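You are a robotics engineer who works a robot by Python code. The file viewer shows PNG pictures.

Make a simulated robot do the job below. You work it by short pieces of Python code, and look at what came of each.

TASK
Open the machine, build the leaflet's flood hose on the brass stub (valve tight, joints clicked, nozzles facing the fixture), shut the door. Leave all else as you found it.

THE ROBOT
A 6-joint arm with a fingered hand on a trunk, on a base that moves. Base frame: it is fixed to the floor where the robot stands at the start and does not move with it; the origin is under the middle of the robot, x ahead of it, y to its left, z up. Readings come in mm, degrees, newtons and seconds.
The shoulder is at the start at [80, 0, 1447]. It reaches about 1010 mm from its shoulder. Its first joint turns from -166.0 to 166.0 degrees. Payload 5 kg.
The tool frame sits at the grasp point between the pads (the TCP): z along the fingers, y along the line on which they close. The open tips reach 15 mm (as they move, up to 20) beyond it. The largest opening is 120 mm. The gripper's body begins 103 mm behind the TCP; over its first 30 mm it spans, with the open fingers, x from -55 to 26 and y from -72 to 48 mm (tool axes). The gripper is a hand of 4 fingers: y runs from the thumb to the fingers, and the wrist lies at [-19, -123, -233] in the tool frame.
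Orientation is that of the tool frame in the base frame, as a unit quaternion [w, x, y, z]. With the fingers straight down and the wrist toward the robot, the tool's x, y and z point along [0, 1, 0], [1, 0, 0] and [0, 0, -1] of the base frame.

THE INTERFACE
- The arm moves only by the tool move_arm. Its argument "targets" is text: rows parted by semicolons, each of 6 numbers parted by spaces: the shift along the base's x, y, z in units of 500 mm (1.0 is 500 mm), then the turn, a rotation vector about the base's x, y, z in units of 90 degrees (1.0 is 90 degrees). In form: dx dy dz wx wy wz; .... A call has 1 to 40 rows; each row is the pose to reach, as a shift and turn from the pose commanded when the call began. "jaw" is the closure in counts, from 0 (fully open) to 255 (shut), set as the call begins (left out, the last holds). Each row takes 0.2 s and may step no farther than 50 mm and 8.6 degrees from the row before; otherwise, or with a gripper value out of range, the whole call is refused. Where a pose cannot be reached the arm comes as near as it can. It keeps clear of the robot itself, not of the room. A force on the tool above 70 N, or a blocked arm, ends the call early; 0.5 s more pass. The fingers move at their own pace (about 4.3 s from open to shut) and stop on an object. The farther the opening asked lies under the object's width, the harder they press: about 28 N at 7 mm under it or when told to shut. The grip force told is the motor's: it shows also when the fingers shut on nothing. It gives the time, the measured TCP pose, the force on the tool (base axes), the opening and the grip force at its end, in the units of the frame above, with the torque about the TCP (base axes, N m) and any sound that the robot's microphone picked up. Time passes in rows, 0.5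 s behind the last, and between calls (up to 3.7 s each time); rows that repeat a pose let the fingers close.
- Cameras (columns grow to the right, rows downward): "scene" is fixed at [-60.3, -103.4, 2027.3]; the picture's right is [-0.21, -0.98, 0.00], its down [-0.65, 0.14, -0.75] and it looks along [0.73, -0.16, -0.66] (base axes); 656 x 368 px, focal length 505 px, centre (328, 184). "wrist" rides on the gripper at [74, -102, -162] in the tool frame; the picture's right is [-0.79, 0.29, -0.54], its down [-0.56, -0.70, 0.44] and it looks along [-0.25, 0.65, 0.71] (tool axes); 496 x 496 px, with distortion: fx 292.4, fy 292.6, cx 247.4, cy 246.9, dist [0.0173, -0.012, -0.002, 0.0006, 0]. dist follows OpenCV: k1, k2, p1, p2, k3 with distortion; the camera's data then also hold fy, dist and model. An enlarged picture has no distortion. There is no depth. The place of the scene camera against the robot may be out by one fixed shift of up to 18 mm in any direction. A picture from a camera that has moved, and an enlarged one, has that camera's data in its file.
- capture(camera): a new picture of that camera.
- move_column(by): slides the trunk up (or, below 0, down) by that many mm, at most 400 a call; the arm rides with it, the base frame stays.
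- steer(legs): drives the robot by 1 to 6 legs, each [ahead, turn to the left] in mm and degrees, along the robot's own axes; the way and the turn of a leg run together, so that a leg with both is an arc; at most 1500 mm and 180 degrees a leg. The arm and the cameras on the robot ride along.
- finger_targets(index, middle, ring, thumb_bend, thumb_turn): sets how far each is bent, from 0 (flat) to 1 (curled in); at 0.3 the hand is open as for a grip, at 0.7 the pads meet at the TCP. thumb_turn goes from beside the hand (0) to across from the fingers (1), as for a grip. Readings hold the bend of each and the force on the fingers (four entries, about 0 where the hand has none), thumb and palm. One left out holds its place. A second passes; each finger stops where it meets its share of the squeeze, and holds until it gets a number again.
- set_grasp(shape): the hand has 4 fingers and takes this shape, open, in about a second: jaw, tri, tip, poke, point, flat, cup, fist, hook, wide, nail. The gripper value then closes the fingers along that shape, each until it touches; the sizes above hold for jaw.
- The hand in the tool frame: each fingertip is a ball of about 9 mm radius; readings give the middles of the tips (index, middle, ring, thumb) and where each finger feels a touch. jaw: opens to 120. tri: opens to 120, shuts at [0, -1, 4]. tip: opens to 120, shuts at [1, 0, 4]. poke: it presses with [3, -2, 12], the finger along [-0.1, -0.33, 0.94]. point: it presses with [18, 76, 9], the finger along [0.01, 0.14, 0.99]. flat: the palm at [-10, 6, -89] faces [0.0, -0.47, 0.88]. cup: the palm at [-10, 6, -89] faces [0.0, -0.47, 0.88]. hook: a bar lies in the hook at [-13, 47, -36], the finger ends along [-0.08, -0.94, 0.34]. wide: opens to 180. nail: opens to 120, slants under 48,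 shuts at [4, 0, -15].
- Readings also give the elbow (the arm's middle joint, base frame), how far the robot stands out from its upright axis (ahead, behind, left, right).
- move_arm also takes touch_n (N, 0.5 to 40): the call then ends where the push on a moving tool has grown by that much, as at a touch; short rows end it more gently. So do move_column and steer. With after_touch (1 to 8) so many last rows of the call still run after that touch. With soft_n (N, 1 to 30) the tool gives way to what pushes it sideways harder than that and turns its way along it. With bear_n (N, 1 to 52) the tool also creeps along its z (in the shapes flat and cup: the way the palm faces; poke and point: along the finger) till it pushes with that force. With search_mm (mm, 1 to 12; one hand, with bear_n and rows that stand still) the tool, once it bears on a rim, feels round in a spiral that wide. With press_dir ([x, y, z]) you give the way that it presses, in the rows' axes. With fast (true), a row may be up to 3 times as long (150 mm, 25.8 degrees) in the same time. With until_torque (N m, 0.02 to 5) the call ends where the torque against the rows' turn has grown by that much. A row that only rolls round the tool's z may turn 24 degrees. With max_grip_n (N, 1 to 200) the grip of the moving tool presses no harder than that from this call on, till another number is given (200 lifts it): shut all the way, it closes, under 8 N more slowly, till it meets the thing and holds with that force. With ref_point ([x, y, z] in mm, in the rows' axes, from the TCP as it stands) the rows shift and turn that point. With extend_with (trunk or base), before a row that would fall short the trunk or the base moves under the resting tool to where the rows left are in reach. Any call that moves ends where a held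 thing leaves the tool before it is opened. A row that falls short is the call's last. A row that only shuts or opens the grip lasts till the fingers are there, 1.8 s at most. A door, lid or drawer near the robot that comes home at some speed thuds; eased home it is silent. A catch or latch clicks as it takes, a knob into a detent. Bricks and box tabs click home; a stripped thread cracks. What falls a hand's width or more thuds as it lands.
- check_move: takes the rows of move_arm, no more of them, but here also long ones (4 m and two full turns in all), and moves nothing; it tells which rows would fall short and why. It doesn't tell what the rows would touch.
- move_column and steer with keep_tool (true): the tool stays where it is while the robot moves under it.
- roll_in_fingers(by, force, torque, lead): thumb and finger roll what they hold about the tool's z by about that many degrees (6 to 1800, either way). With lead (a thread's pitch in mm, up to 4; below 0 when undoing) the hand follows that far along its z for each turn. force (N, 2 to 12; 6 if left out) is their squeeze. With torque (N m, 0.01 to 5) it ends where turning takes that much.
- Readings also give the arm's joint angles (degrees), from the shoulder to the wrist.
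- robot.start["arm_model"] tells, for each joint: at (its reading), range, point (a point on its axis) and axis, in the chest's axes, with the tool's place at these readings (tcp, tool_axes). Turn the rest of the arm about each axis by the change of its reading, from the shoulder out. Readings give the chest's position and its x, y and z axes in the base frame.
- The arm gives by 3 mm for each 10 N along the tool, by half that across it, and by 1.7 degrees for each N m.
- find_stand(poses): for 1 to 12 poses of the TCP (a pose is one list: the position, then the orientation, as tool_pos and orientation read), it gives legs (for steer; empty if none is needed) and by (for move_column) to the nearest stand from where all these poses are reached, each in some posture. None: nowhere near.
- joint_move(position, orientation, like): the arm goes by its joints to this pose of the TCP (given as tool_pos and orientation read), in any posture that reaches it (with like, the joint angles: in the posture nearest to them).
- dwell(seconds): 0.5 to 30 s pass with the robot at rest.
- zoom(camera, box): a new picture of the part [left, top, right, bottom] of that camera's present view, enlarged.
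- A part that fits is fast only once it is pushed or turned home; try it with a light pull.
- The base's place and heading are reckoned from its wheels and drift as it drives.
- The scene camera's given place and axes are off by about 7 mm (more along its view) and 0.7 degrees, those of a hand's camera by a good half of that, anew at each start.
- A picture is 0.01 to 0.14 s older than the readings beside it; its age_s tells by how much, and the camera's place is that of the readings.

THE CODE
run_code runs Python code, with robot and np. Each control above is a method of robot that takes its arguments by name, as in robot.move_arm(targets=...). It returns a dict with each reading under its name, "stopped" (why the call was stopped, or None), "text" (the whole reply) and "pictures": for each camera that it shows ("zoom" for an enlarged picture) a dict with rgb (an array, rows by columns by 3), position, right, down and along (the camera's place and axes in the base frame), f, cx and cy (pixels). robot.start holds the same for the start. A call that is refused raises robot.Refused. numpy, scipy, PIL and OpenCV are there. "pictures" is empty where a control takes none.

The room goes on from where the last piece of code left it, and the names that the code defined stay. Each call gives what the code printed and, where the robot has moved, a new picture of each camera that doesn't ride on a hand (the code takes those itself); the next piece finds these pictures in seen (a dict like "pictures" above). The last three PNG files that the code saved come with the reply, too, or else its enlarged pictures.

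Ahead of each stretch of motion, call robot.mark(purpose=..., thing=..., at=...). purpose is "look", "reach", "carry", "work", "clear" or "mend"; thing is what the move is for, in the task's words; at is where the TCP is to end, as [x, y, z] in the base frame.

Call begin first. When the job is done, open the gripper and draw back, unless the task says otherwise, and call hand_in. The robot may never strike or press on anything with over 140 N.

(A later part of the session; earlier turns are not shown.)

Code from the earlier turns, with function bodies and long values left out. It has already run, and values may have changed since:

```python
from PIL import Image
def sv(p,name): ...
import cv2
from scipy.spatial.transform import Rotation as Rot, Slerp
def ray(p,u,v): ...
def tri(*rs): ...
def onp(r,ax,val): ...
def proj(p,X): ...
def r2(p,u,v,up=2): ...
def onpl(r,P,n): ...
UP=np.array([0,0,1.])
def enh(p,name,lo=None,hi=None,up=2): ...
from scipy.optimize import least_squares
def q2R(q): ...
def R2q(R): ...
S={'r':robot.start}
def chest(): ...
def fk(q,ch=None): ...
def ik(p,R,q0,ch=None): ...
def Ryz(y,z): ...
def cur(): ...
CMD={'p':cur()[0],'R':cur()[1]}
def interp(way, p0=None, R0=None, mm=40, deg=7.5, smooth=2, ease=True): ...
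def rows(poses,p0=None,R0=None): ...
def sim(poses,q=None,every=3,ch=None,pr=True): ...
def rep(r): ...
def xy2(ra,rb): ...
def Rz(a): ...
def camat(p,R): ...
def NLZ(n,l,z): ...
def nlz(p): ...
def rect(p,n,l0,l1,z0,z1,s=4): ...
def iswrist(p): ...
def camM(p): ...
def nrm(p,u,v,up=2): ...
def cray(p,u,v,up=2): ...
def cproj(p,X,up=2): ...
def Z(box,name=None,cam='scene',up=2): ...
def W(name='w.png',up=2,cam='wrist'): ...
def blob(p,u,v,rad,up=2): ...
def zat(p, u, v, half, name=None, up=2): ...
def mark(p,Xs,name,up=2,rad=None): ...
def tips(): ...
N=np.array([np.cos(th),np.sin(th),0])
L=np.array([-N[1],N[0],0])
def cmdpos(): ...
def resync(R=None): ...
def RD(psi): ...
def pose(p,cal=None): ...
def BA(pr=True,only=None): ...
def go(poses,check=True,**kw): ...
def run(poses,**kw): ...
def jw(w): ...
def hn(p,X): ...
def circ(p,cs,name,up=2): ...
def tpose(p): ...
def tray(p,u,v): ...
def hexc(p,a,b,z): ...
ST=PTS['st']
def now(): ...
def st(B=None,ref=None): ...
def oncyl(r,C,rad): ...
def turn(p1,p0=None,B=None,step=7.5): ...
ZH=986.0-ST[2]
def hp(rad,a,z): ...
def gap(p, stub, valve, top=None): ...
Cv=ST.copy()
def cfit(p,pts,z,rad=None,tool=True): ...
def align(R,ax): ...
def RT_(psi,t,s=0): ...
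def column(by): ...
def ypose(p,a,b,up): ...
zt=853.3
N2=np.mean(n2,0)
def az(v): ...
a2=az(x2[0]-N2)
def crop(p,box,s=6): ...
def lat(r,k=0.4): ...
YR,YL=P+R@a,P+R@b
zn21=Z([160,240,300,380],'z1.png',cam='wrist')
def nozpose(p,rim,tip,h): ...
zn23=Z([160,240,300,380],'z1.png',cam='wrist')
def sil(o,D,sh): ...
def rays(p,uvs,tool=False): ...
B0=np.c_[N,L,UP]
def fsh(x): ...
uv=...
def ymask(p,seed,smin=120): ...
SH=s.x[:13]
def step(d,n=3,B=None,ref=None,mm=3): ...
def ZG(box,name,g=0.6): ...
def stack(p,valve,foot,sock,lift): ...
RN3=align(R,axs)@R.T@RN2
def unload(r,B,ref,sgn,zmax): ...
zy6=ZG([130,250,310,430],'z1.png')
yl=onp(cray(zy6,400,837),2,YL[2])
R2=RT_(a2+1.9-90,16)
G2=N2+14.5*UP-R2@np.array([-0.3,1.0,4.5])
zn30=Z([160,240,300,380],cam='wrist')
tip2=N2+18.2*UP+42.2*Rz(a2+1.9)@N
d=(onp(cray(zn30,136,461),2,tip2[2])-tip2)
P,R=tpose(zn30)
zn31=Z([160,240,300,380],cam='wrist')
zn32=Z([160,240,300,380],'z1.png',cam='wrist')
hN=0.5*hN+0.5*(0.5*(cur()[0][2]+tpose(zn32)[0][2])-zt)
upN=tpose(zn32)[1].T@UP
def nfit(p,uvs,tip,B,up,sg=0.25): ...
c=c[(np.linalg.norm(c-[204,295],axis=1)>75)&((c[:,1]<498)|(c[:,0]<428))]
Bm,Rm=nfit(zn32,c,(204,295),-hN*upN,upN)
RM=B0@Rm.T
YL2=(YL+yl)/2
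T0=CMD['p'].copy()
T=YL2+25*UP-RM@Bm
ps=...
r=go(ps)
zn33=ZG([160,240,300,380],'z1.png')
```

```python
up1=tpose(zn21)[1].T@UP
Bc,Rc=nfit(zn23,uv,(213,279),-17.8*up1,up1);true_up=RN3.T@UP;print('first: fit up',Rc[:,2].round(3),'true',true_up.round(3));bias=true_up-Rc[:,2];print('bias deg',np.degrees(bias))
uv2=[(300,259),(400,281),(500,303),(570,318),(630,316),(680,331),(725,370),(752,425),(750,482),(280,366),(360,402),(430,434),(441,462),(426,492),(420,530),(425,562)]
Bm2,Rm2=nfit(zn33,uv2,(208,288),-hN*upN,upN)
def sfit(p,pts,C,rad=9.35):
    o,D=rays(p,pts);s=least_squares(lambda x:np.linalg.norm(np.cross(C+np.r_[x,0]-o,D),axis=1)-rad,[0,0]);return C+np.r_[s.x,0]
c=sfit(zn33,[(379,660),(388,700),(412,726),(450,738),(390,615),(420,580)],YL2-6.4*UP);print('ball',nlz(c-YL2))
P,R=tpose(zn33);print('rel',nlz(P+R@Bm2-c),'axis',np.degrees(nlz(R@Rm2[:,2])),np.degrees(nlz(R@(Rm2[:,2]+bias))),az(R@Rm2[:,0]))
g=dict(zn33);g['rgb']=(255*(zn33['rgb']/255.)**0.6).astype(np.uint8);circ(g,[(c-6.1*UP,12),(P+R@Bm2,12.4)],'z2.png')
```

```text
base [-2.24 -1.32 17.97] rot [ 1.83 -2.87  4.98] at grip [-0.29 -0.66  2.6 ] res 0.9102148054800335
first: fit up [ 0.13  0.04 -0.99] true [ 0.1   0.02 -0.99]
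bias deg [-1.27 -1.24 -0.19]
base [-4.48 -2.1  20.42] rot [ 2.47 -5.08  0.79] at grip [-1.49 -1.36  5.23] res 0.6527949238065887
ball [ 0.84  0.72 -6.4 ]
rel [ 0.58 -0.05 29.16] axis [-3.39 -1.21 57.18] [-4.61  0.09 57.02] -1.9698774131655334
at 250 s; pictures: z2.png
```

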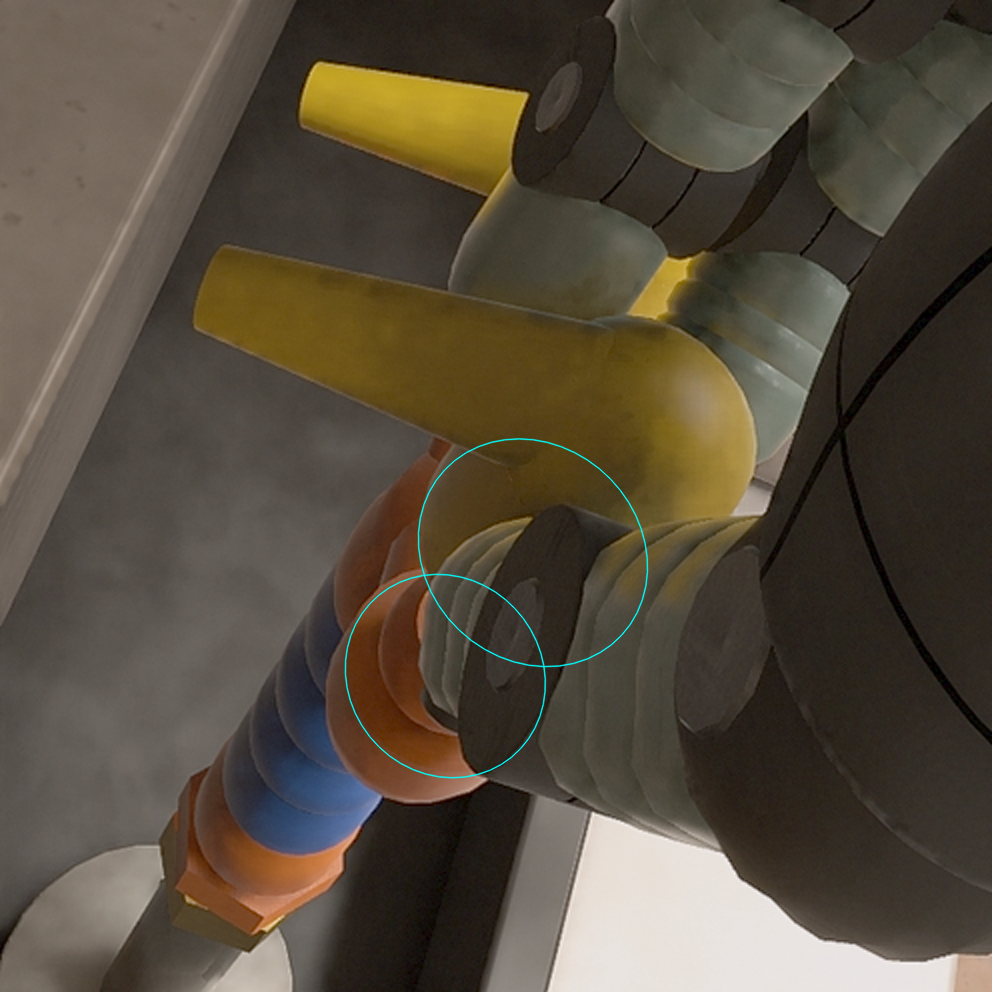

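```python
Bm=Bm2+[0,0.4,0];ax=-(Rm2[:,2]+0.6*bias)
RM2=Rz(1.5)@align(R,ax)@R.T@RM;print(nlz(RM2[:,2]),az(RM2[:,1]))
off=(P+R@Bm-c)*[1,1,0];C=CMD['p']+RM@Bm-0.7*off;C[2]=YL2[2]+2
ps=interp([(C-RM2@Bm,RM2)],mm=7);sim(ps,every=1)
r=go(ps);st(Bm,YL2)
robot.mark(purpose='work',thing='second nozzle onto the Y piece',at=(YL2-12.5*UP-RM2@Bm).tolist())
def step(d,n=3,B=None,ref=None,mm=3,**kw):
    T=CMD['p']+d;ps=interp([(T,CMD['R'])],mm=mm,ease=False)+[(T,CMD['R'])]*(n-1)
    r=robot.move_arm(targets=rows(ps),**kw);S['r']=r;CMD['p']=T
    print('cmd',nlz(T+CMD['R']@B-ref),'meas',nlz(cur()[0]+cur()[1]@B-ref),'F',nlz(np.array(r['mean force'])),'T',r['ft_torque'],'gf',r['gripper_force'],r.get('heard'),r['stopped']);return r
r=step(-10*UP,3,Bm,YL2)
if r['mean force'][2]<1.5: r=step(-4.5*UP+lat(r),3,Bm,YL2,max_grip_n=11)
zn34=ZG([160,240,300,380],'z1.png')
```

```text
[ 0.18 -0.03 -0.98] -90.83509536216717
0 [1019.  143. 1204.] q [ -40.   39.   85.  -45. -114.   87.] dq1 el [ 650.   99. 1266.] wr [ 915.  248. 1423.] 
1 [1020.  143. 1198.] q [ -40.   39.   84.  -45. -114.   87.] dq1 el [ 651.   99. 1266.] wr [ 919.  249. 1418.] 
2 [1020.  143. 1193.] q [ -40.   39.   83.  -44. -113.   86.] dq1 el [ 652.   99. 1267.] wr [ 922.  250. 1413.] 
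3 [1020.  143. 1187.] q [ -40.   39.   81.  -44. -113.   86.] dq1 el [ 653.   99. 1268.] wr [ 925.  251. 1408.] 
4 [1020.  143. 1184.] q [ -40.   39.   81.  -44. -113.   86.] dq1 el [ 653.   99. 1268.] wr [ 927.  252. 1406.] 
t 252.2 stop None pos [1018.9, 143.4, 1183.8] F [-0.2, -0.2, -0.3] T [0.0, -0.03, -0.01] w 15.6 gf 21.6 ff [10.3, 10.3, 0.0, 0.0, 19.3, 0.1] q [-39.6, 39.1, 0.0, 80.8, -44.1, -112.8, 86.8]
   > touch: [[7.3, 10.6, 3.7], [-8.7, 11.1, 6.3], -, [-0.9, -11.2, 2.9]]
   > joints allow a turn about the tool's z of: [0.0, -190.0]
off [-0.75  1.49  3.65] [-1.26  1.8   1.8 ] cmd [-0.15  1.44  2.  ] psi -91.2 z [ 0.18 -0.04 -0.98]
cmd [-0.15  1.44 -8.  ] meas [ 0.34  0.17 -8.3 ] F [ 0.57 -0.81  0.32] T [-0.02, -0.04, 0.0] gf 21.9 None None
cmd [  0.08   1.11 -12.5 ] meas [ -0.43  -0.11 -10.8 ] F [0.99 0.11 2.  ] T [0.01, -0.01, -0.03] gf 11.3 None None
at 255 s; pictures: scene, z1.png
```

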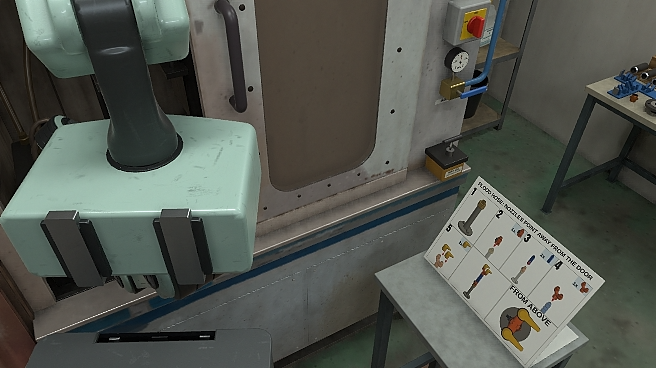

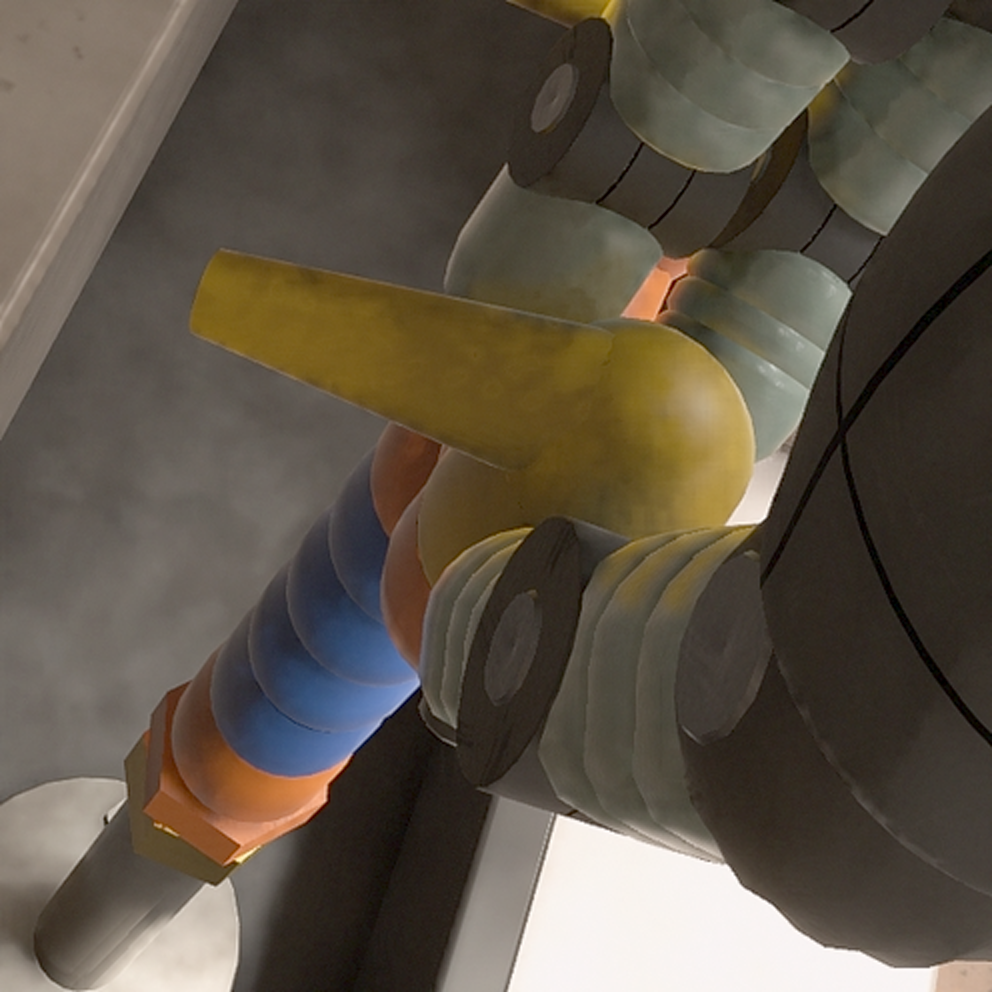

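```python
for i in range(6):
    f=np.array(r['mean force']);fz=f[2]
    if r.get('heard') or fz>11: break
    e=(f-0.18*(fz+2)*L)*[1,1,0]
    r=step(-1.5*UP+np.clip(0.6*e,-1.0,1.0),3,Bm,YL2)
zn35=ZG([160,240,300,380],'z1.png')
```

```text
cmd [  0.68   0.75 -14.  ] meas [  1.7    1.44 -12.3 ] F [0.64 0.25 3.83] T [0.01, -0.04, -0.01] gf 11.3 snap None
at 256 s; pictures: scene, z1.png
```

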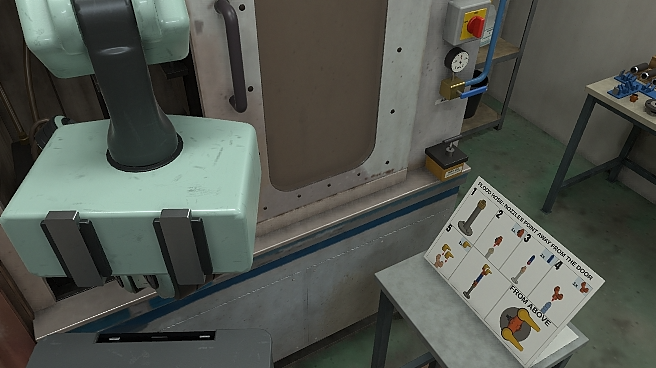

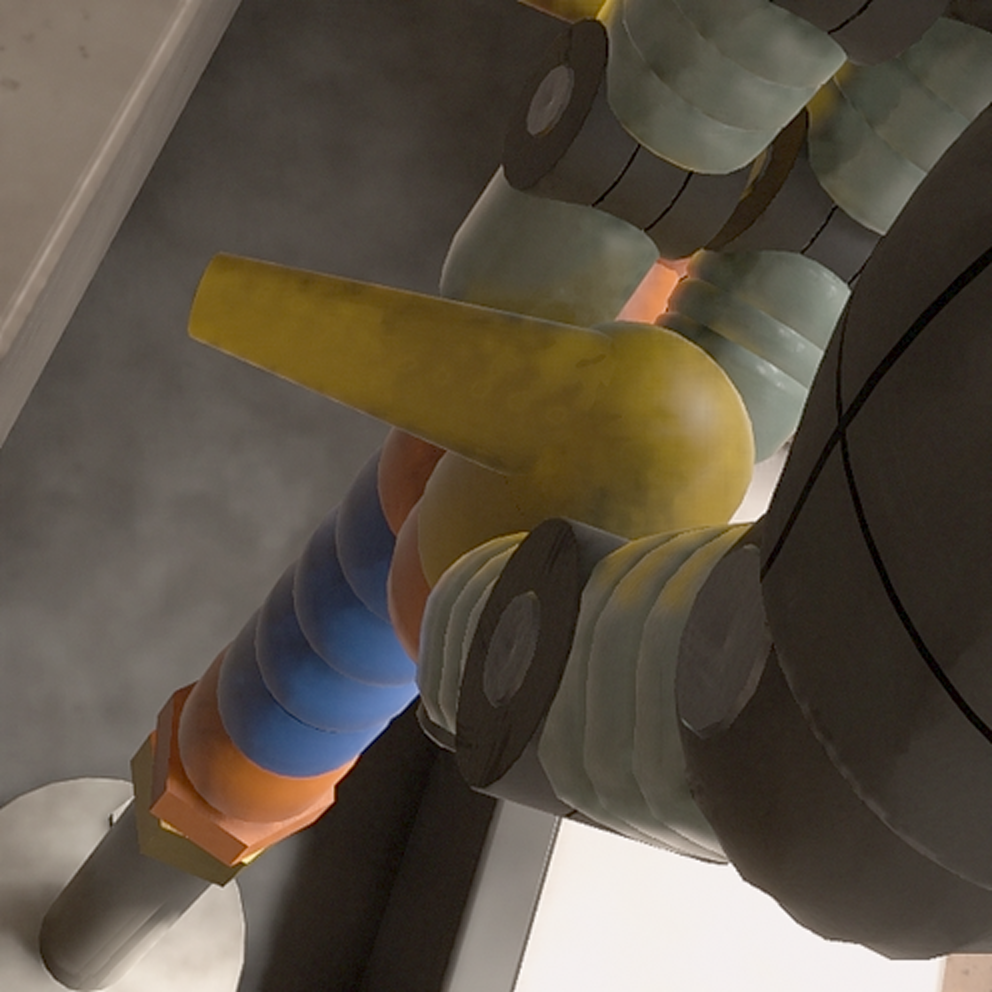

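```python
r=unload(r,Bm,YL2,-1,-8.5)
zn36=ZG([160,240,300,380],'z1.png')
```

```text
cmd [  1.     0.81 -12.07] meas [  1.3    1.66 -12.  ] F [ 0.43 -0.17  1.56] T [0.04, -0.02, -0.03] gf 11.3 None None
cmd [  1.21   0.72 -11.04] meas [  1.02   0.7  -12.2 ] F [-0.26  0.27 -1.21] T [0.0, 0.0, 0.01] gf 11.1 None None
cmd [  1.08   0.85 -10.24] meas [  1.12  -1.42 -10.3 ] F [ 0.01 -0.07 -1.22] T [0.01, 0.02, 0.0] gf 11.2 pop None
at 258 s; pictures: scene, z1.png
```

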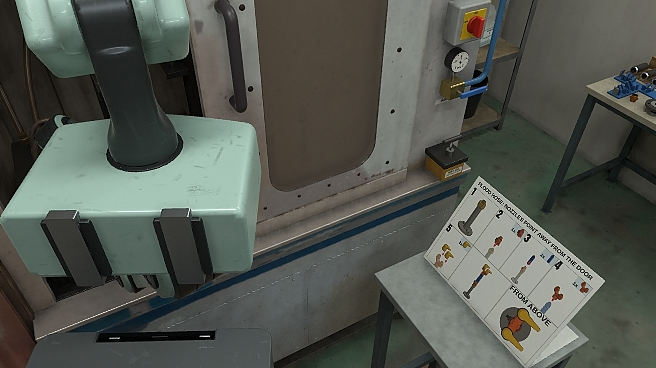

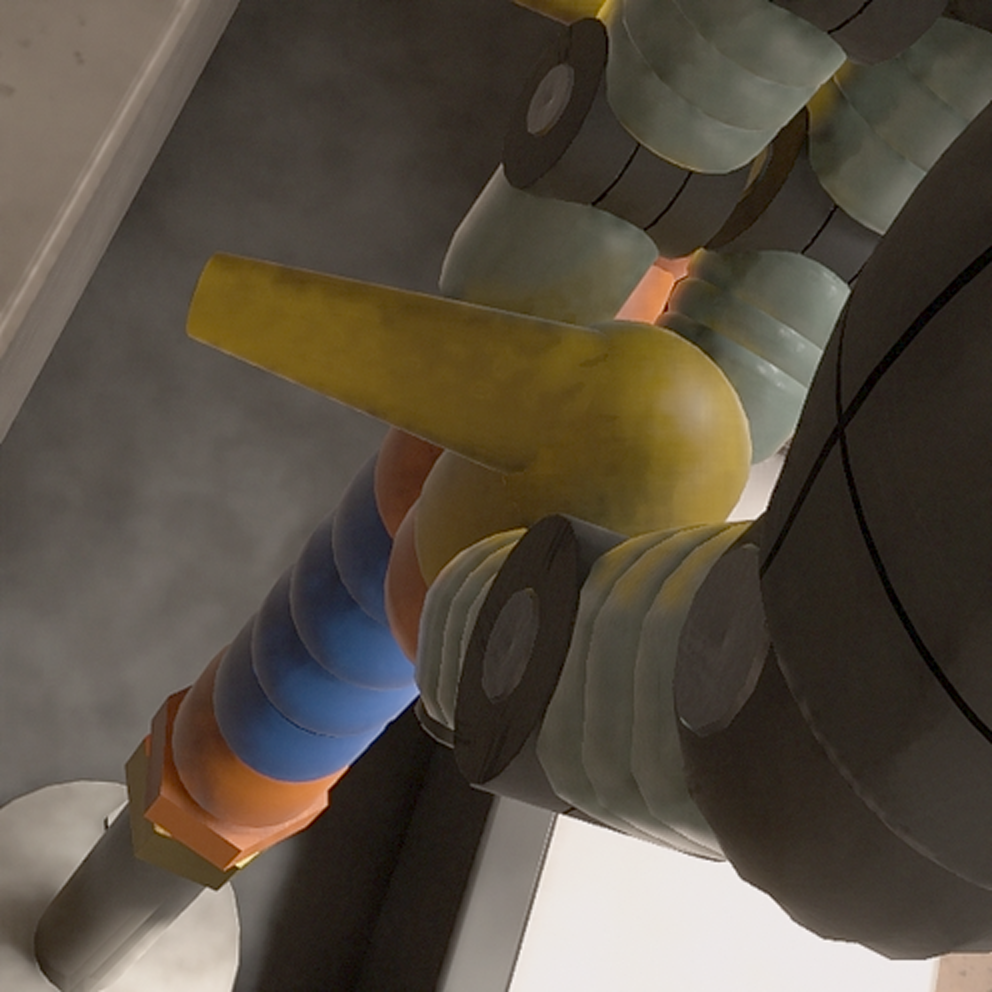

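```python
robot.mark(purpose='mend',thing='loose hose joint',at=(YL2-12.5*UP-RM2@Bm).tolist())
r=step(4*UP,3,Bm,YL2,mm=2)
zn37=ZG([160,240,300,380],'z1.png')
```

```text
cmd [ 1.08  0.85 -6.24] meas [ 1.12  0.35 -8.  ] F [-0.15 -0.14 -0.27] T [-0.02, -0.01, -0.01] gf 10.8 None None
at 259 s; pictures: scene, z1.png
```

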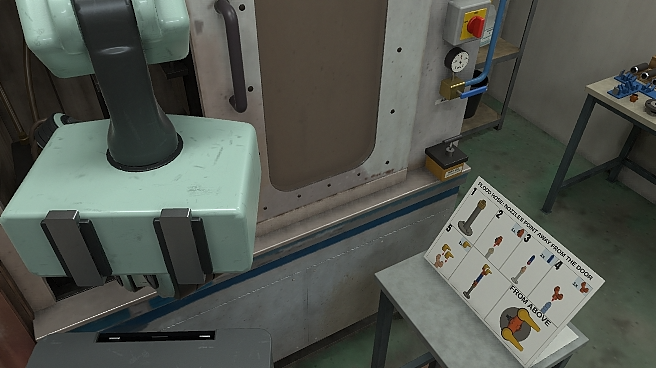

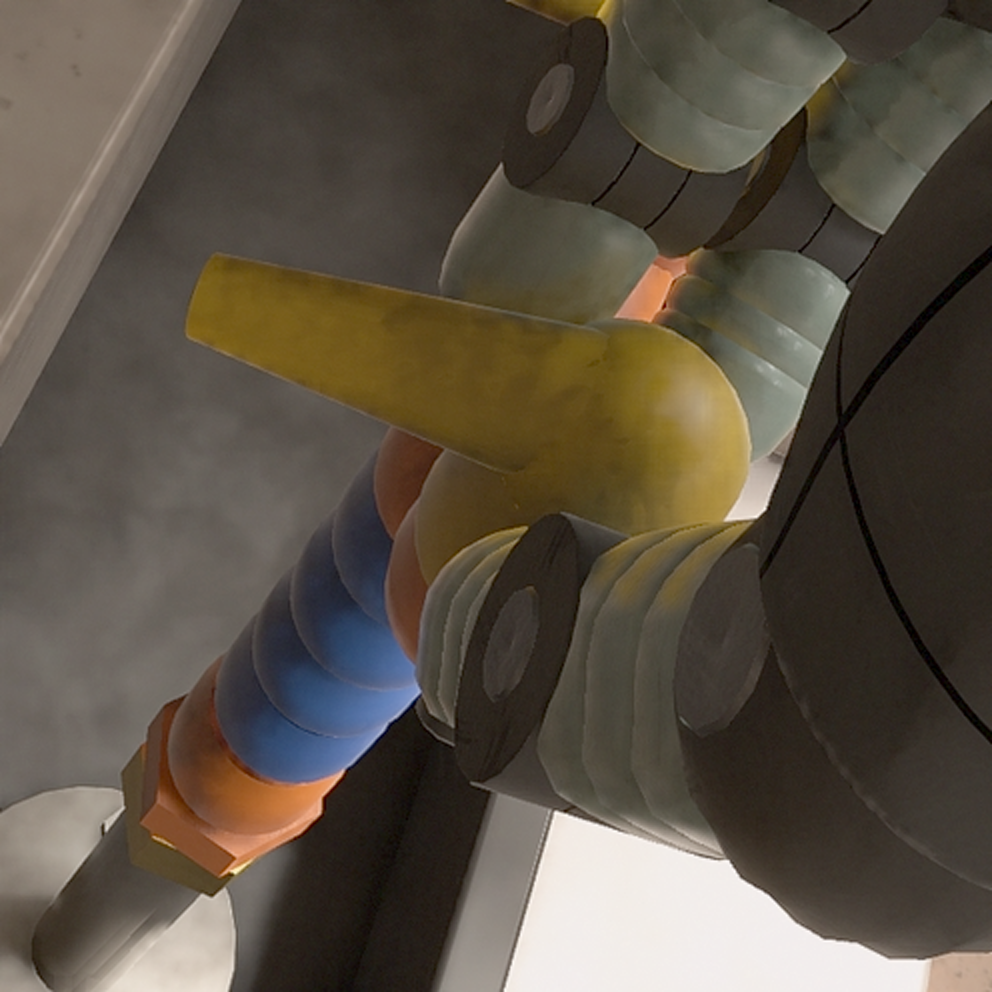

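```python
r=step(9.5*UP,4,Bm,YL2,mm=3,max_grip_n=20)
zq=ZG([160,290,250,380],'z1.png')
```

```text
cmd [1.08 0.85 3.26] meas [1.61 0.94 1.6 ] F [ 0.23  0.05 -0.62] T [0.0, 0.01, 0.03] gf 19.9 None None
at 261 s; pictures: scene, z1.png
```

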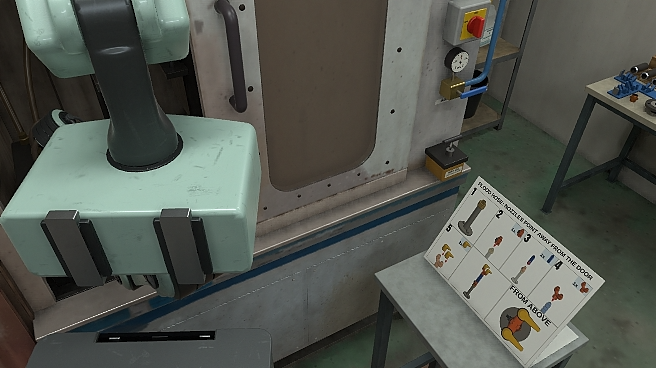

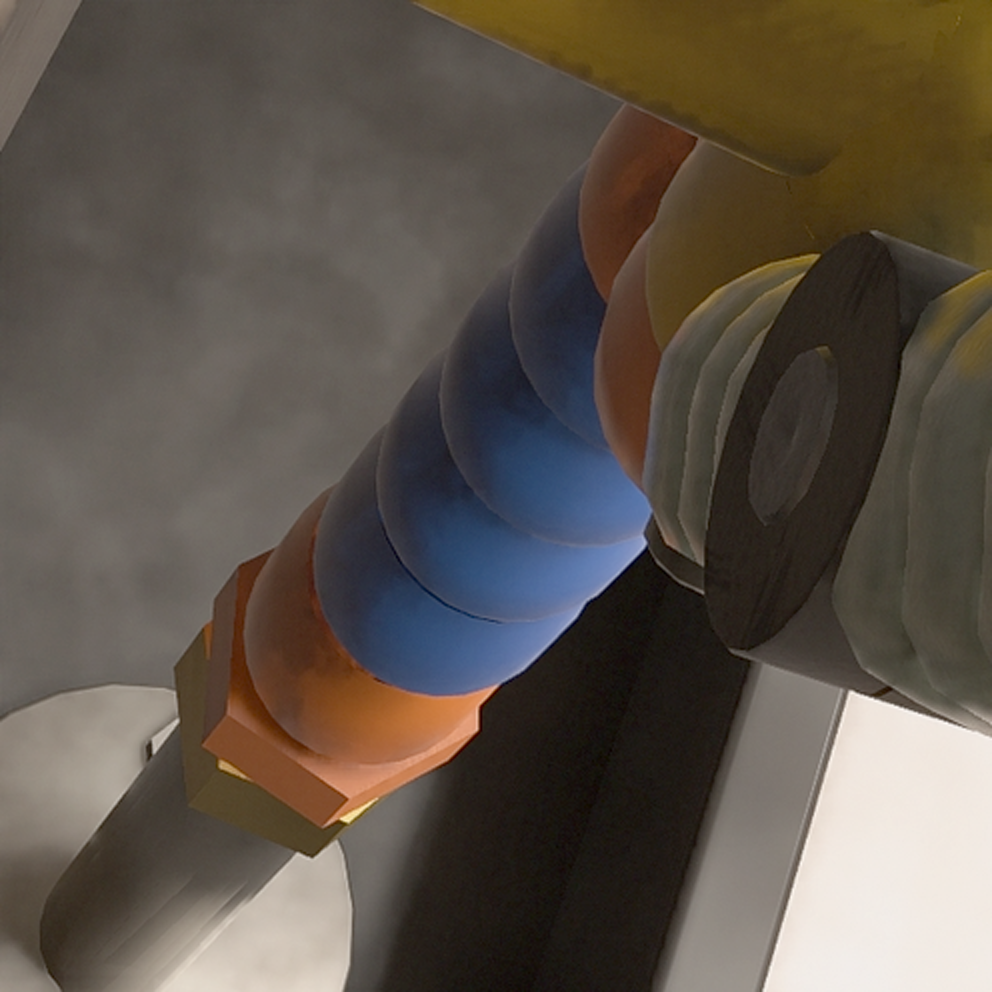

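```python
import inspect
zq=ZG([160,290,250,380],'zq.png')
w=W('w.png')
print(CMD)
```

```text
{'p': array([1021.55,  143.23, 1185.25]), 'R': array([[ 0.95,  0.27,  0.18],
       [ 0.27, -0.96,  0.02],
       [ 0.18,  0.03, -0.98]])}
at 261 s; pictures: zq.png, w.png
```

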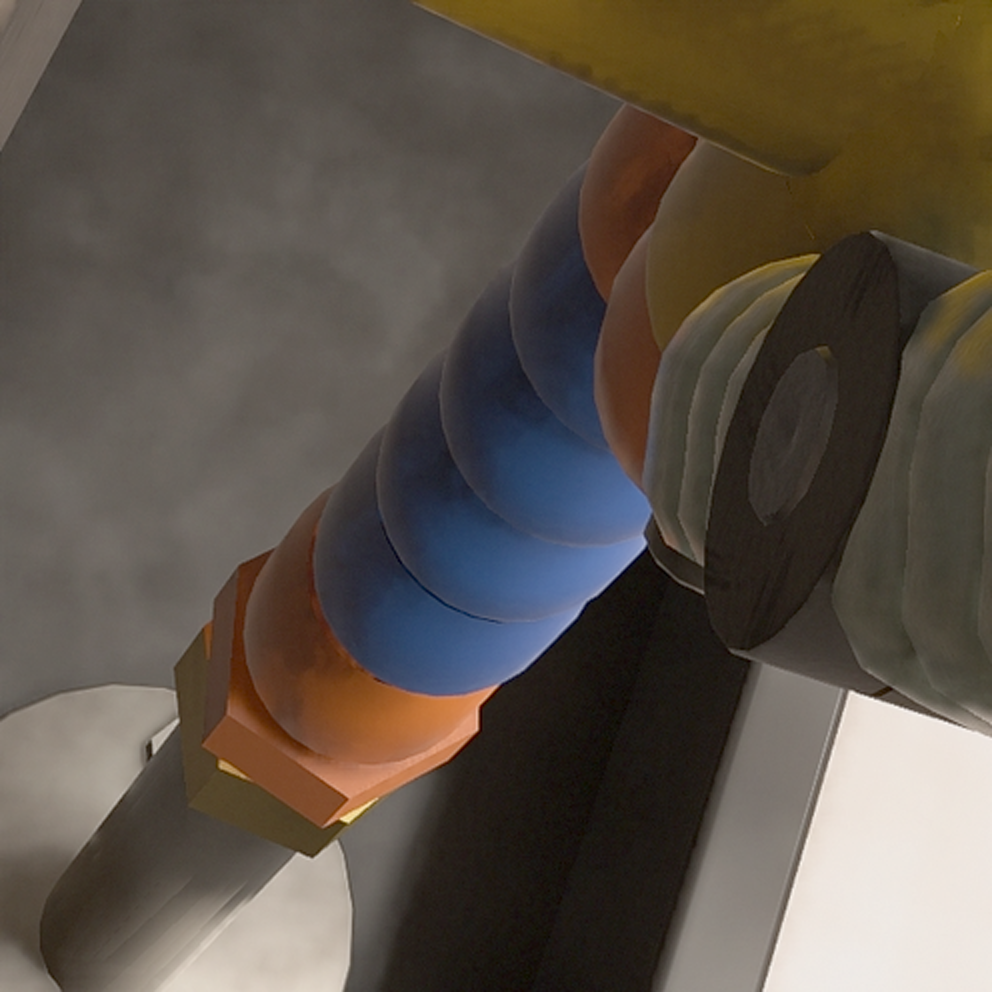

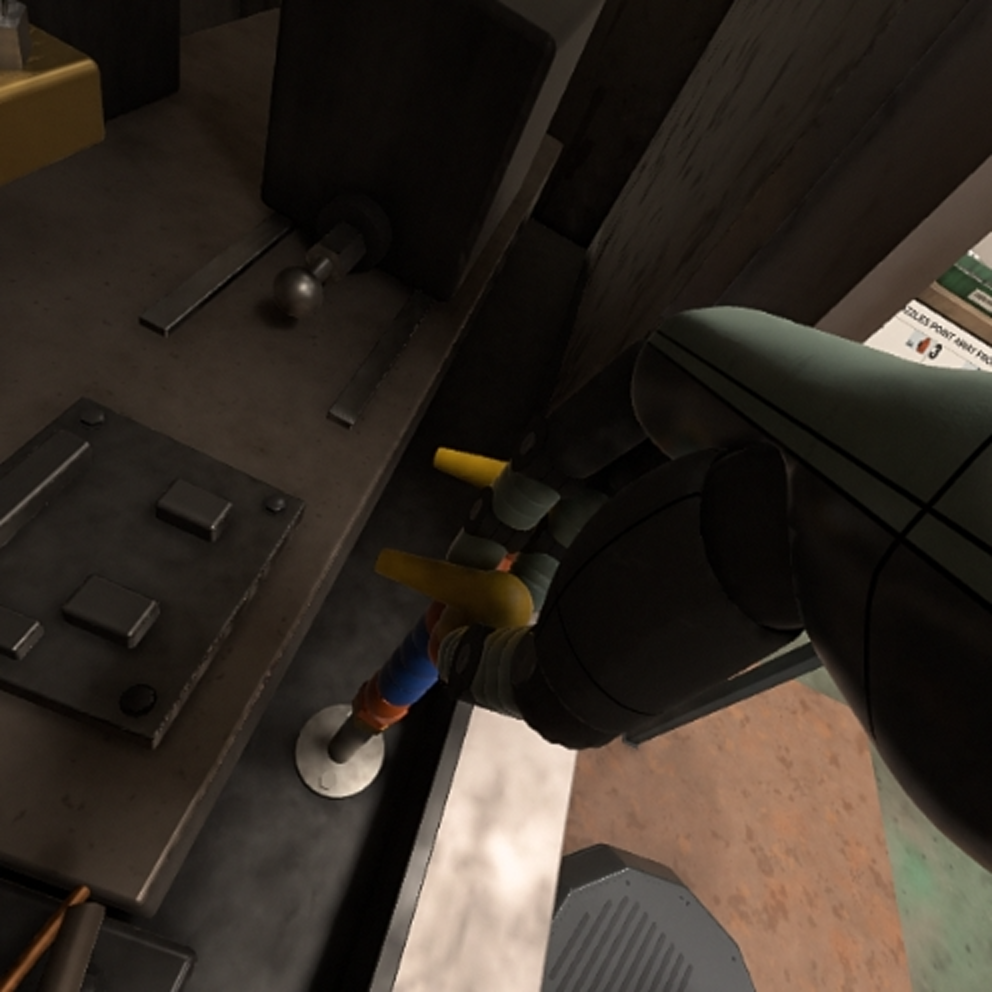

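```python
gap(zq,[(218,765),(344,823)],[(201,744),(325,827)])
print(Cv,nlz(Cv-ST),'ZH',ZH, 'Bm',Bm)
st(Bm,YL2)
lift=13.8
foot=[(314,565),(324,615),(360,665),(410,692),(455,695),(505,682)]
sock=[(580,205),(585,255),(607,300),(590,155)]
for lift in (11,13.8,16):
    b=cfit(zq,foot,Cv[2]-12.5+lift,12.4,False);t=cfit(zq,sock,Cv[2]-12.5+lift+80.5,12.4,False)
    print(lift,'foot-Cv',nlz(b-Cv),'sock-foot',nlz(t-b))
im=cv2.resize((255*(zq['rgb']/255.)**0.6).astype(np.uint8),None,fx=2,fy=2,interpolation=cv2.INTER_CUBIC)
def ring(im,p,c,rad,col):
    pts=np.array([cproj(p,c+rad*np.array([np.cos(a),np.sin(a),0])) for a in np.linspace(0,2*np.pi,60)])
    cv2.polylines(im,[pts.round().astype(np.int32)],True,col,1)
ring(im,zq,Cv-12.5*UP,12,(0,255,0));ring(im,zq,Cv+1.3*UP,12.4,(255,255,0));ring(im,zq,Cv+81.8*UP,12.4,(255,0,255))
Image.fromarray(im).save('ov.png')
print(S['r']['text'])
```

```text
shift [ 1.83 -1.06] gap 1.06 angle 50.4 res 2.2
[1026.56  116.05 1036.  ] [ 0.   0.  39.4] ZH -10.599420453827179 Bm [-4.48 -1.7  20.42]
off [1.04 0.34 3.39] [1.61 0.94 1.6 ] cmd [1.08 0.85 3.26] psi -91.2 z [ 0.18 -0.04 -0.98]
11 foot-Cv [ 1.52  2.49 -1.5 ] sock-foot [-0.08 -3.57 80.5 ]
13.8 foot-Cv [1.9  3.51 1.3 ] sock-foot [-0.06 -3.08 80.5 ]
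16 foot-Cv [2.2  4.31 3.5 ] sock-foot [-0.05 -2.69 80.5 ]
t: 260.5
tool_pos: [1021.9, 143.4, 1183.6]
orientation: [0.002, 0.986, 0.135, 0.094]
ft_force: [0.4, 0.3, 0.2]
mean force: [0.21, 0.11, -0.62]
ft_torque: [0.0, 0.01, 0.03]
grip_width: 14.7
gripper_force: 19.9
shape: tri
bend: [0.66, 0.65, 1.0, 0.64, 1.0]
finger forces: [9.7, 9.8, 0.0, 0.1, 17.9, 0.0]
fingertips: [[11.5, 13.9, 5.0], [-11.7, 17.5, 5.5], [-33.1, -4.7, -78.4], [0.3, -18.3, 2.4]]
touch: [[6.6, 9.8, 3.0], [-8.5, 12.6, 6.0], -, [-1.5, -12.1, 2.6]]
joint angles: [-39.5, 39.3, 0.0, 80.5, -44.0, -112.7, 86.8]
elbow: [655.6, 100.0, 1266.6]
joints allow a turn about the tool's z of: [0.0, -190.0]
trunk travel left (down, up): [-838.0, 2.0]
robot x, y, heading: [322.7, -25.6, -10.3]
stands out: [695.0, 296.0, 448.0, 338.0]
chest position: [322.5, -26.6, 1561.5]
chest axes: [[0.9835, -0.1811, -0.0001], [0.1811, 0.9835, -0.0002], [0.0001, 0.0001, 1.0]]
at 261 s; pictures: ov.png
```

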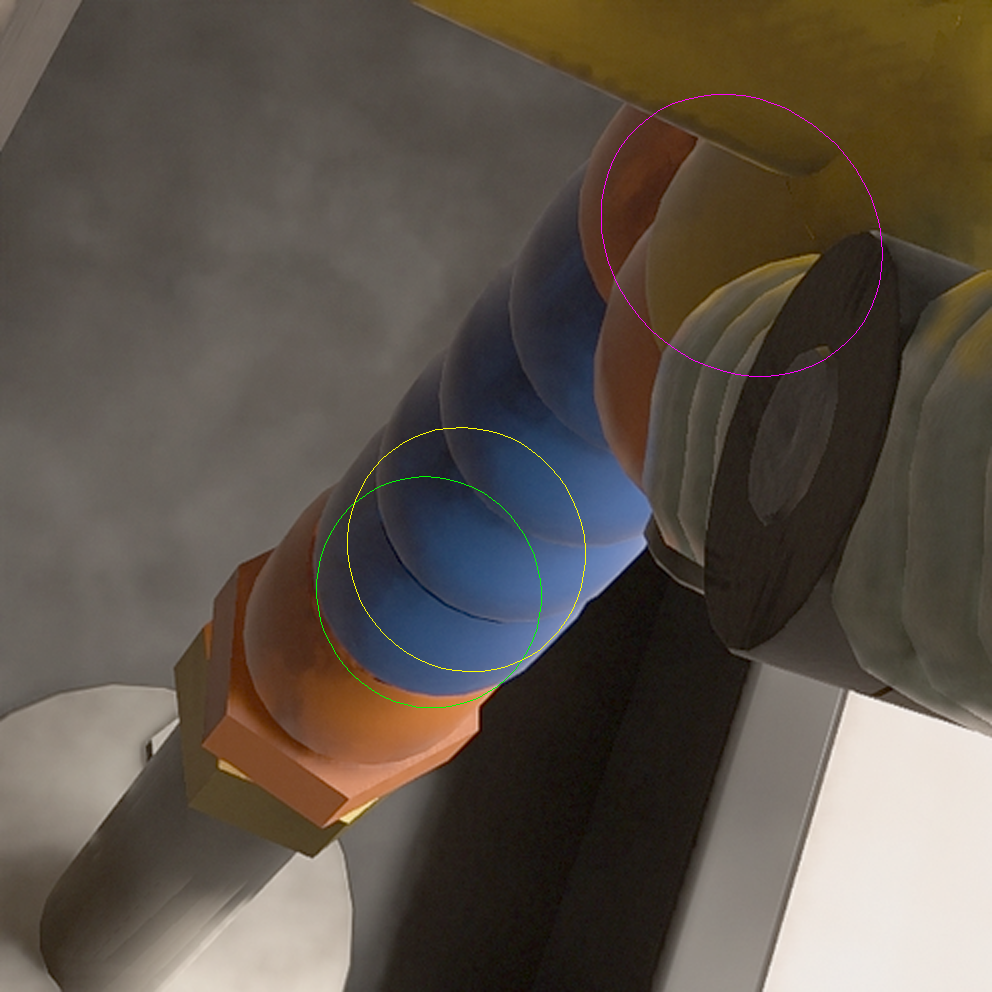

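```python
lift=12.9
b=cfit(zq,foot,Cv[2]-12.5+lift,12.4,False);t=cfit(zq,sock,Cv[2]-12.5+lift+80.5,12.4,False)
vb=cfit(zq,[(244,630),(252,685),(280,725),(330,757),(380,767),(430,757)],Cv[2]-36,None,False)
print('body rim',nlz(vb-Cv))
v=Cv+NLZ(1.83,-1.06,0)
print('foot-valve',nlz(b-v),'sock-foot',nlz(t-b))
P,R=cur()
axt=R.T@(b-t);Ft=R.T@(b-P)
Rn=align(R,axt); dR=Rn@R.T
RM3=dR@CMD['R']
footc=CMD['p']+CMD['R']@Ft
T3=footc+(v-b)*[1,1,0]-RM3@Ft
print(nlz(T3+RM3@Bm-YL2),nlz(RM3[:,2]))
ps=interp([(T3,RM3),(T3-18*UP,RM3)],mm=4,deg=1)
print(robot.check_move(targets=rows(ps))['text'])
sim(ps,2)
```

```text
rad 14.83264111678285
body rim [  0.58  -3.16 -36.  ]
foot-valve [-0.05  4.24  0.4 ] sock-foot [-0.07 -3.24 80.5 ]
[1.23 1.66 2.13] [ 0.18 -0.07 -0.98]
every row is in reach
fingertips at the last pose, as now bent (base frame): [[1036.0, 134.0, 1164.0], [1015.0, 125.0, 1160.0], [974.0, 142.0, 1236.0], [1017.0, 162.0, 1162.0]]
Traceback (most recent call last):
  File "code107", line 16, in <module>
    sim(ps,2)
    ~~~^^^^^^
  File "code8", line 54, in sim
    qn,e=ik(p,R,q,ch); dq=np.abs(qn-q).max(); q=qn
         ~~^^^^^^^^^^
  File "code8", line 24, in ik
    s=least_squares(f,np.array(q0,float)[JI]); q=np.zeros(7);q[JI]=s.x
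                      ~~~~~~~~~~~~~~~~~~^^^^
IndexError: too many indices for array: array is 0-dimensional, but 1 were indexed
at 261 s; pictures: scene
```

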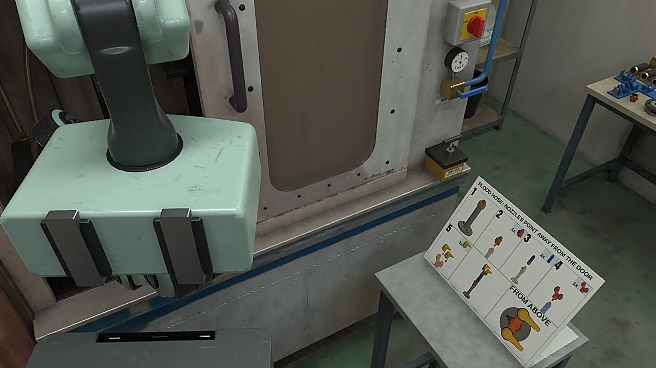

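```python
sim(ps,every=2)
zl=Z([415,170,615,368],'leaf.png','scene')
```

```text
0 [1021.  144. 1185.] q [ -40.   40.   80.  -45. -113.   86.] dq1 el [ 654.  100. 1270.] wr [ 927.  254. 1406.] 
2 [1021.  145. 1182.] q [ -40.   40.   79.  -46. -112.   86.] dq1 el [ 651.  103. 1269.] wr [ 925.  261. 1399.] 
4 [1021.  145. 1176.] q [ -40.   39.   79.  -46. -112.   87.] dq0 el [ 650.  102. 1267.] wr [ 925.  262. 1392.] 
6 [1021.  145. 1169.] q [ -40.   39.   78.  -46. -111.   88.] dq0 el [ 648.  101. 1265.] wr [ 925.  262. 1385.] 
7 [1021.  145. 1166.] q [ -40.   39.   78.  -46. -111.   88.] dq0 el [ 647.  101. 1265.] wr [ 925.  262. 1383.]
at 261 s; pictures: leaf.png
```

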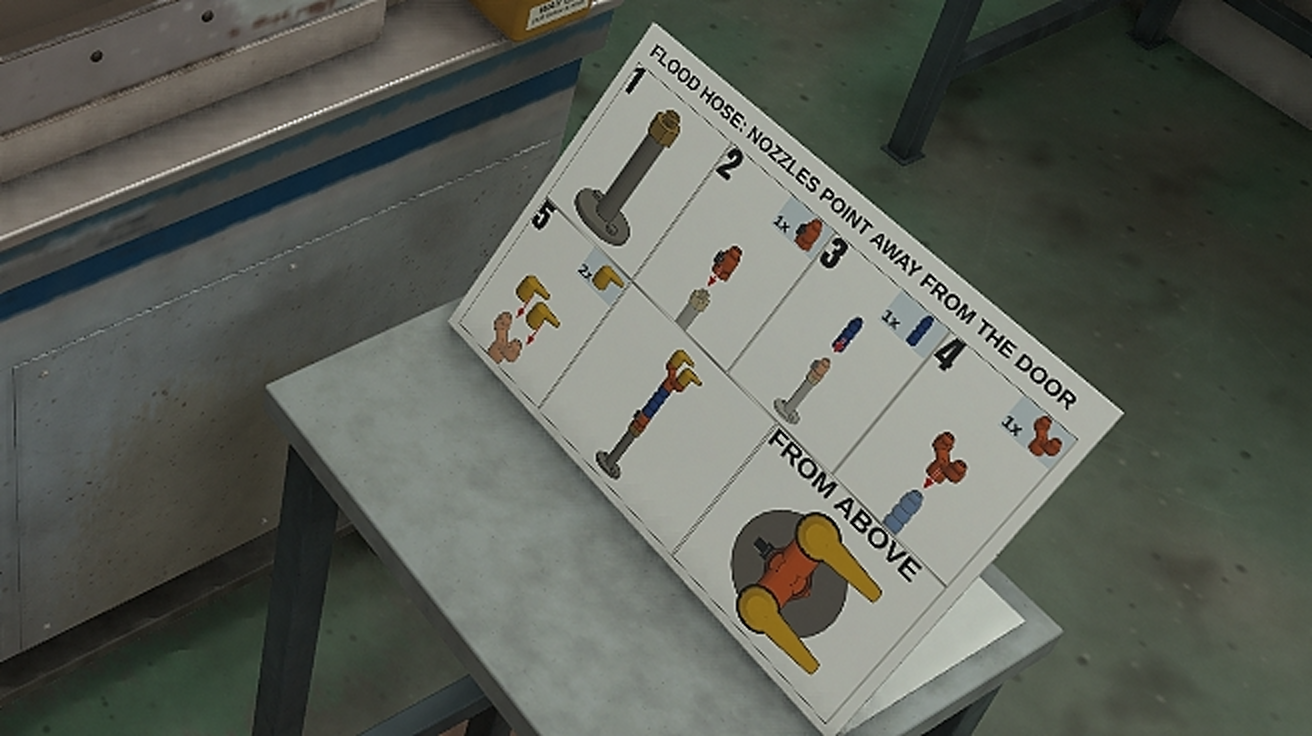

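```python
robot.mark(purpose='mend',thing='flood hose joint on the valve',at=list(T3-16*UP))
r=go(interp([(T3+0.5*UP,RM3)],mm=3,deg=1.2,ease=False))
zq=ZG([160,290,250,380],'zq.png');st(Bm,YL2)
```

```text
t 261.4 stop None pos [1021.3, 145.7, 1184.4] F [-0.6, -0.9, -1.2] T [0.03, 0.0, 0.0] w 14.7 gf 20.2 ff [9.6, 10.4, 0.0, 0.0, 18.7, 0.1] q [-40.5, 39.6, 0.0, 78.9, -46.5, -112.3, 86.9]
   > touch: [[6.6, 9.9, 4.1], [-9.3, 12.0, 6.4], -, [-0.3, -11.4, 2.7]]
   > joints allow a turn about the tool's z of: [0.0, -190.0]
off [0.29 0.91 2.27] [1.51 2.41 2.38] cmd [1.23 1.66 2.63] psi -91.1 z [ 0.18 -0.08 -0.98]
at 261 s; pictures: scene, zq.png
```

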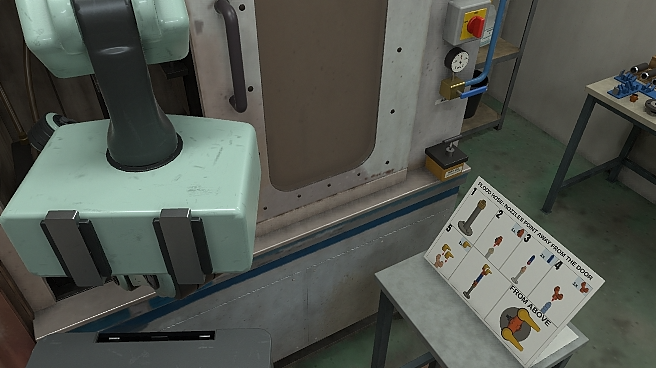

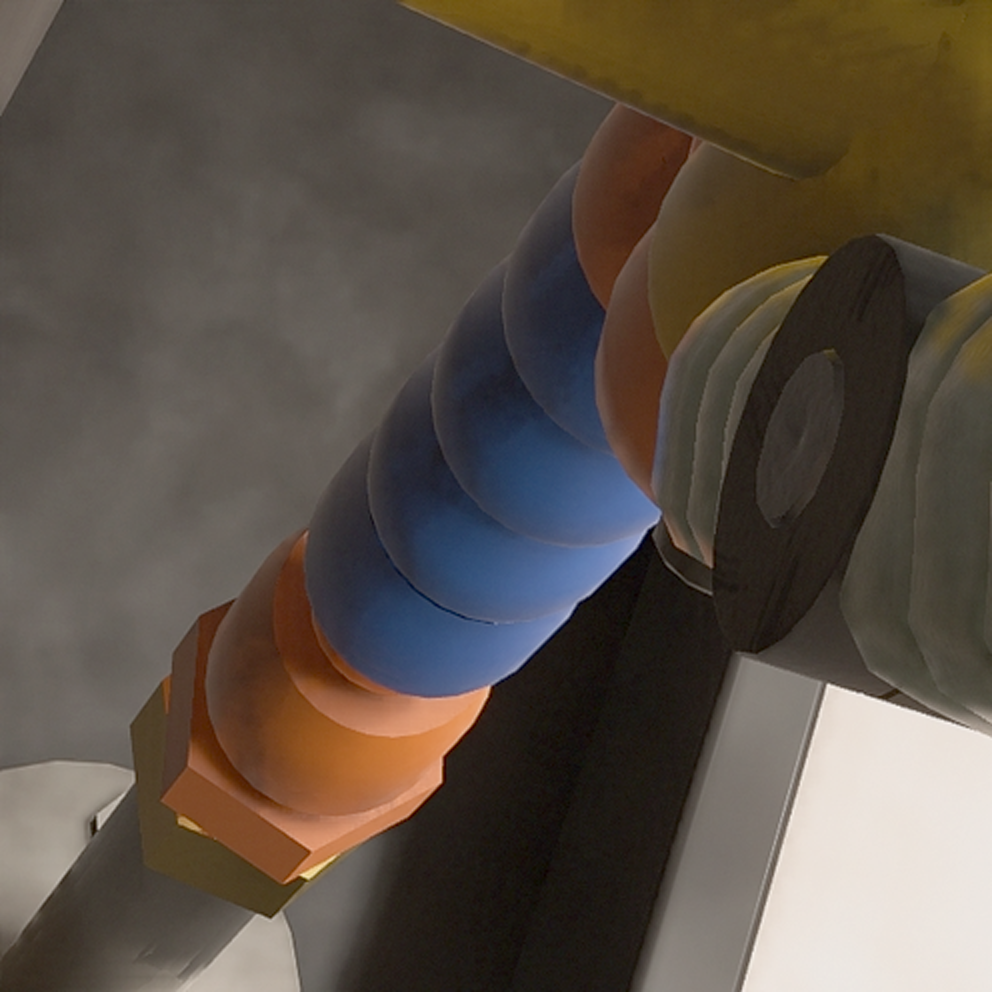

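```python
valve=[(281,570),(274,615),(281,655),(310,700),(360,730),(410,737),(450,728)]
foot=[(306,545),(305,580),(316,625),(350,668),(400,693),(445,697),(490,686)]
sock=[(580,160),(572,205),(578,260),(604,305)]
for lf in (12.5,13.7,15):
    v,b,t=stack(zq,valve,foot,sock,lf)
gap(zq,[(177,822),(303,880)],[(161,803),(285,884)])
```

```text
valve [  0.92  -0.9  -12.5 ] foot-valve [ 0.08 -0.24 12.5 ] sock-foot [ 0.18 -0.1  80.5 ]
valve [  0.92  -0.9  -12.5 ] foot-valve [ 0.24  0.26 13.7 ] sock-foot [ 0.2   0.12 80.5 ]
valve [  0.92  -0.9  -12.5 ] foot-valve [ 0.42  0.79 15.  ] sock-foot [ 0.22  0.36 80.5 ]
shift [ 1.53 -0.76] gap 0.84 angle 51.2 res 3.1
at 261 s; pictures: none, as the robot has not moved
```

```python
r=step(NLZ(-0.2,-0.2,-11),3,Bm,YL2,mm=4)
snapped='snap' in str(r.get('heard'))
for i in range(7):
    f=np.array(r['mean force']);fz=f[2]
    if snapped or r['stopped'] or fz>15: break
    e=(f-0.2*(max(fz,0)+(3 if fz>0.5 else 0))*L)*[1,1,0]
    r=step(np.clip(0.5*e,-1.2,1.2)-2*UP,3,Bm,YL2)
    snapped='snap' in str(r.get('heard'))
zq=ZG([160,290,250,380],'zq.png')
```

```text
cmd [ 1.03  1.46 -8.37] meas [ 0.04  0.97 -7.62] F [ 0.41  0.08 -0.57] T [0.02, 0.02, 0.0] gf 20.0 None None
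cmd [  1.24   1.5  -10.37] meas [ 1.4   0.98 -9.72] F [ 0.23  0.16 -0.54] T [0.01, 0.0, 0.0] gf 19.8 None None
cmd [  1.35   1.58 -12.37] meas [  0.93   2.06 -10.52] F [-0.08  0.29  1.44] T [0.02, 0.03, -0.01] gf 20.1 None None
cmd [  1.31   1.28 -14.37] meas [  1.48   1.8  -11.22] F [-0.07  0.28  3.25] T [-0.02, 0.0, -0.04] gf 20.3 None None
cmd [  1.27   0.8  -16.37] meas [  1.28   1.34 -12.32] F [0.07 0.91 5.27] T [-0.03, -0.01, 0.0] gf 20.2 None None
cmd [  1.31   0.42 -18.37] meas [  0.93   1.08 -12.52] F [0.57 0.78 8.33] T [0.0, 0.04, 0.0] gf 19.9 None None
cmd [  1.59  -0.32 -20.37] meas [  1.04   0.99 -13.92] F [ 0.62  1.58 12.47] T [0.0, 0.03, -0.01] gf 19.9 snap None
at 267 s; pictures: scene, zq.png
```

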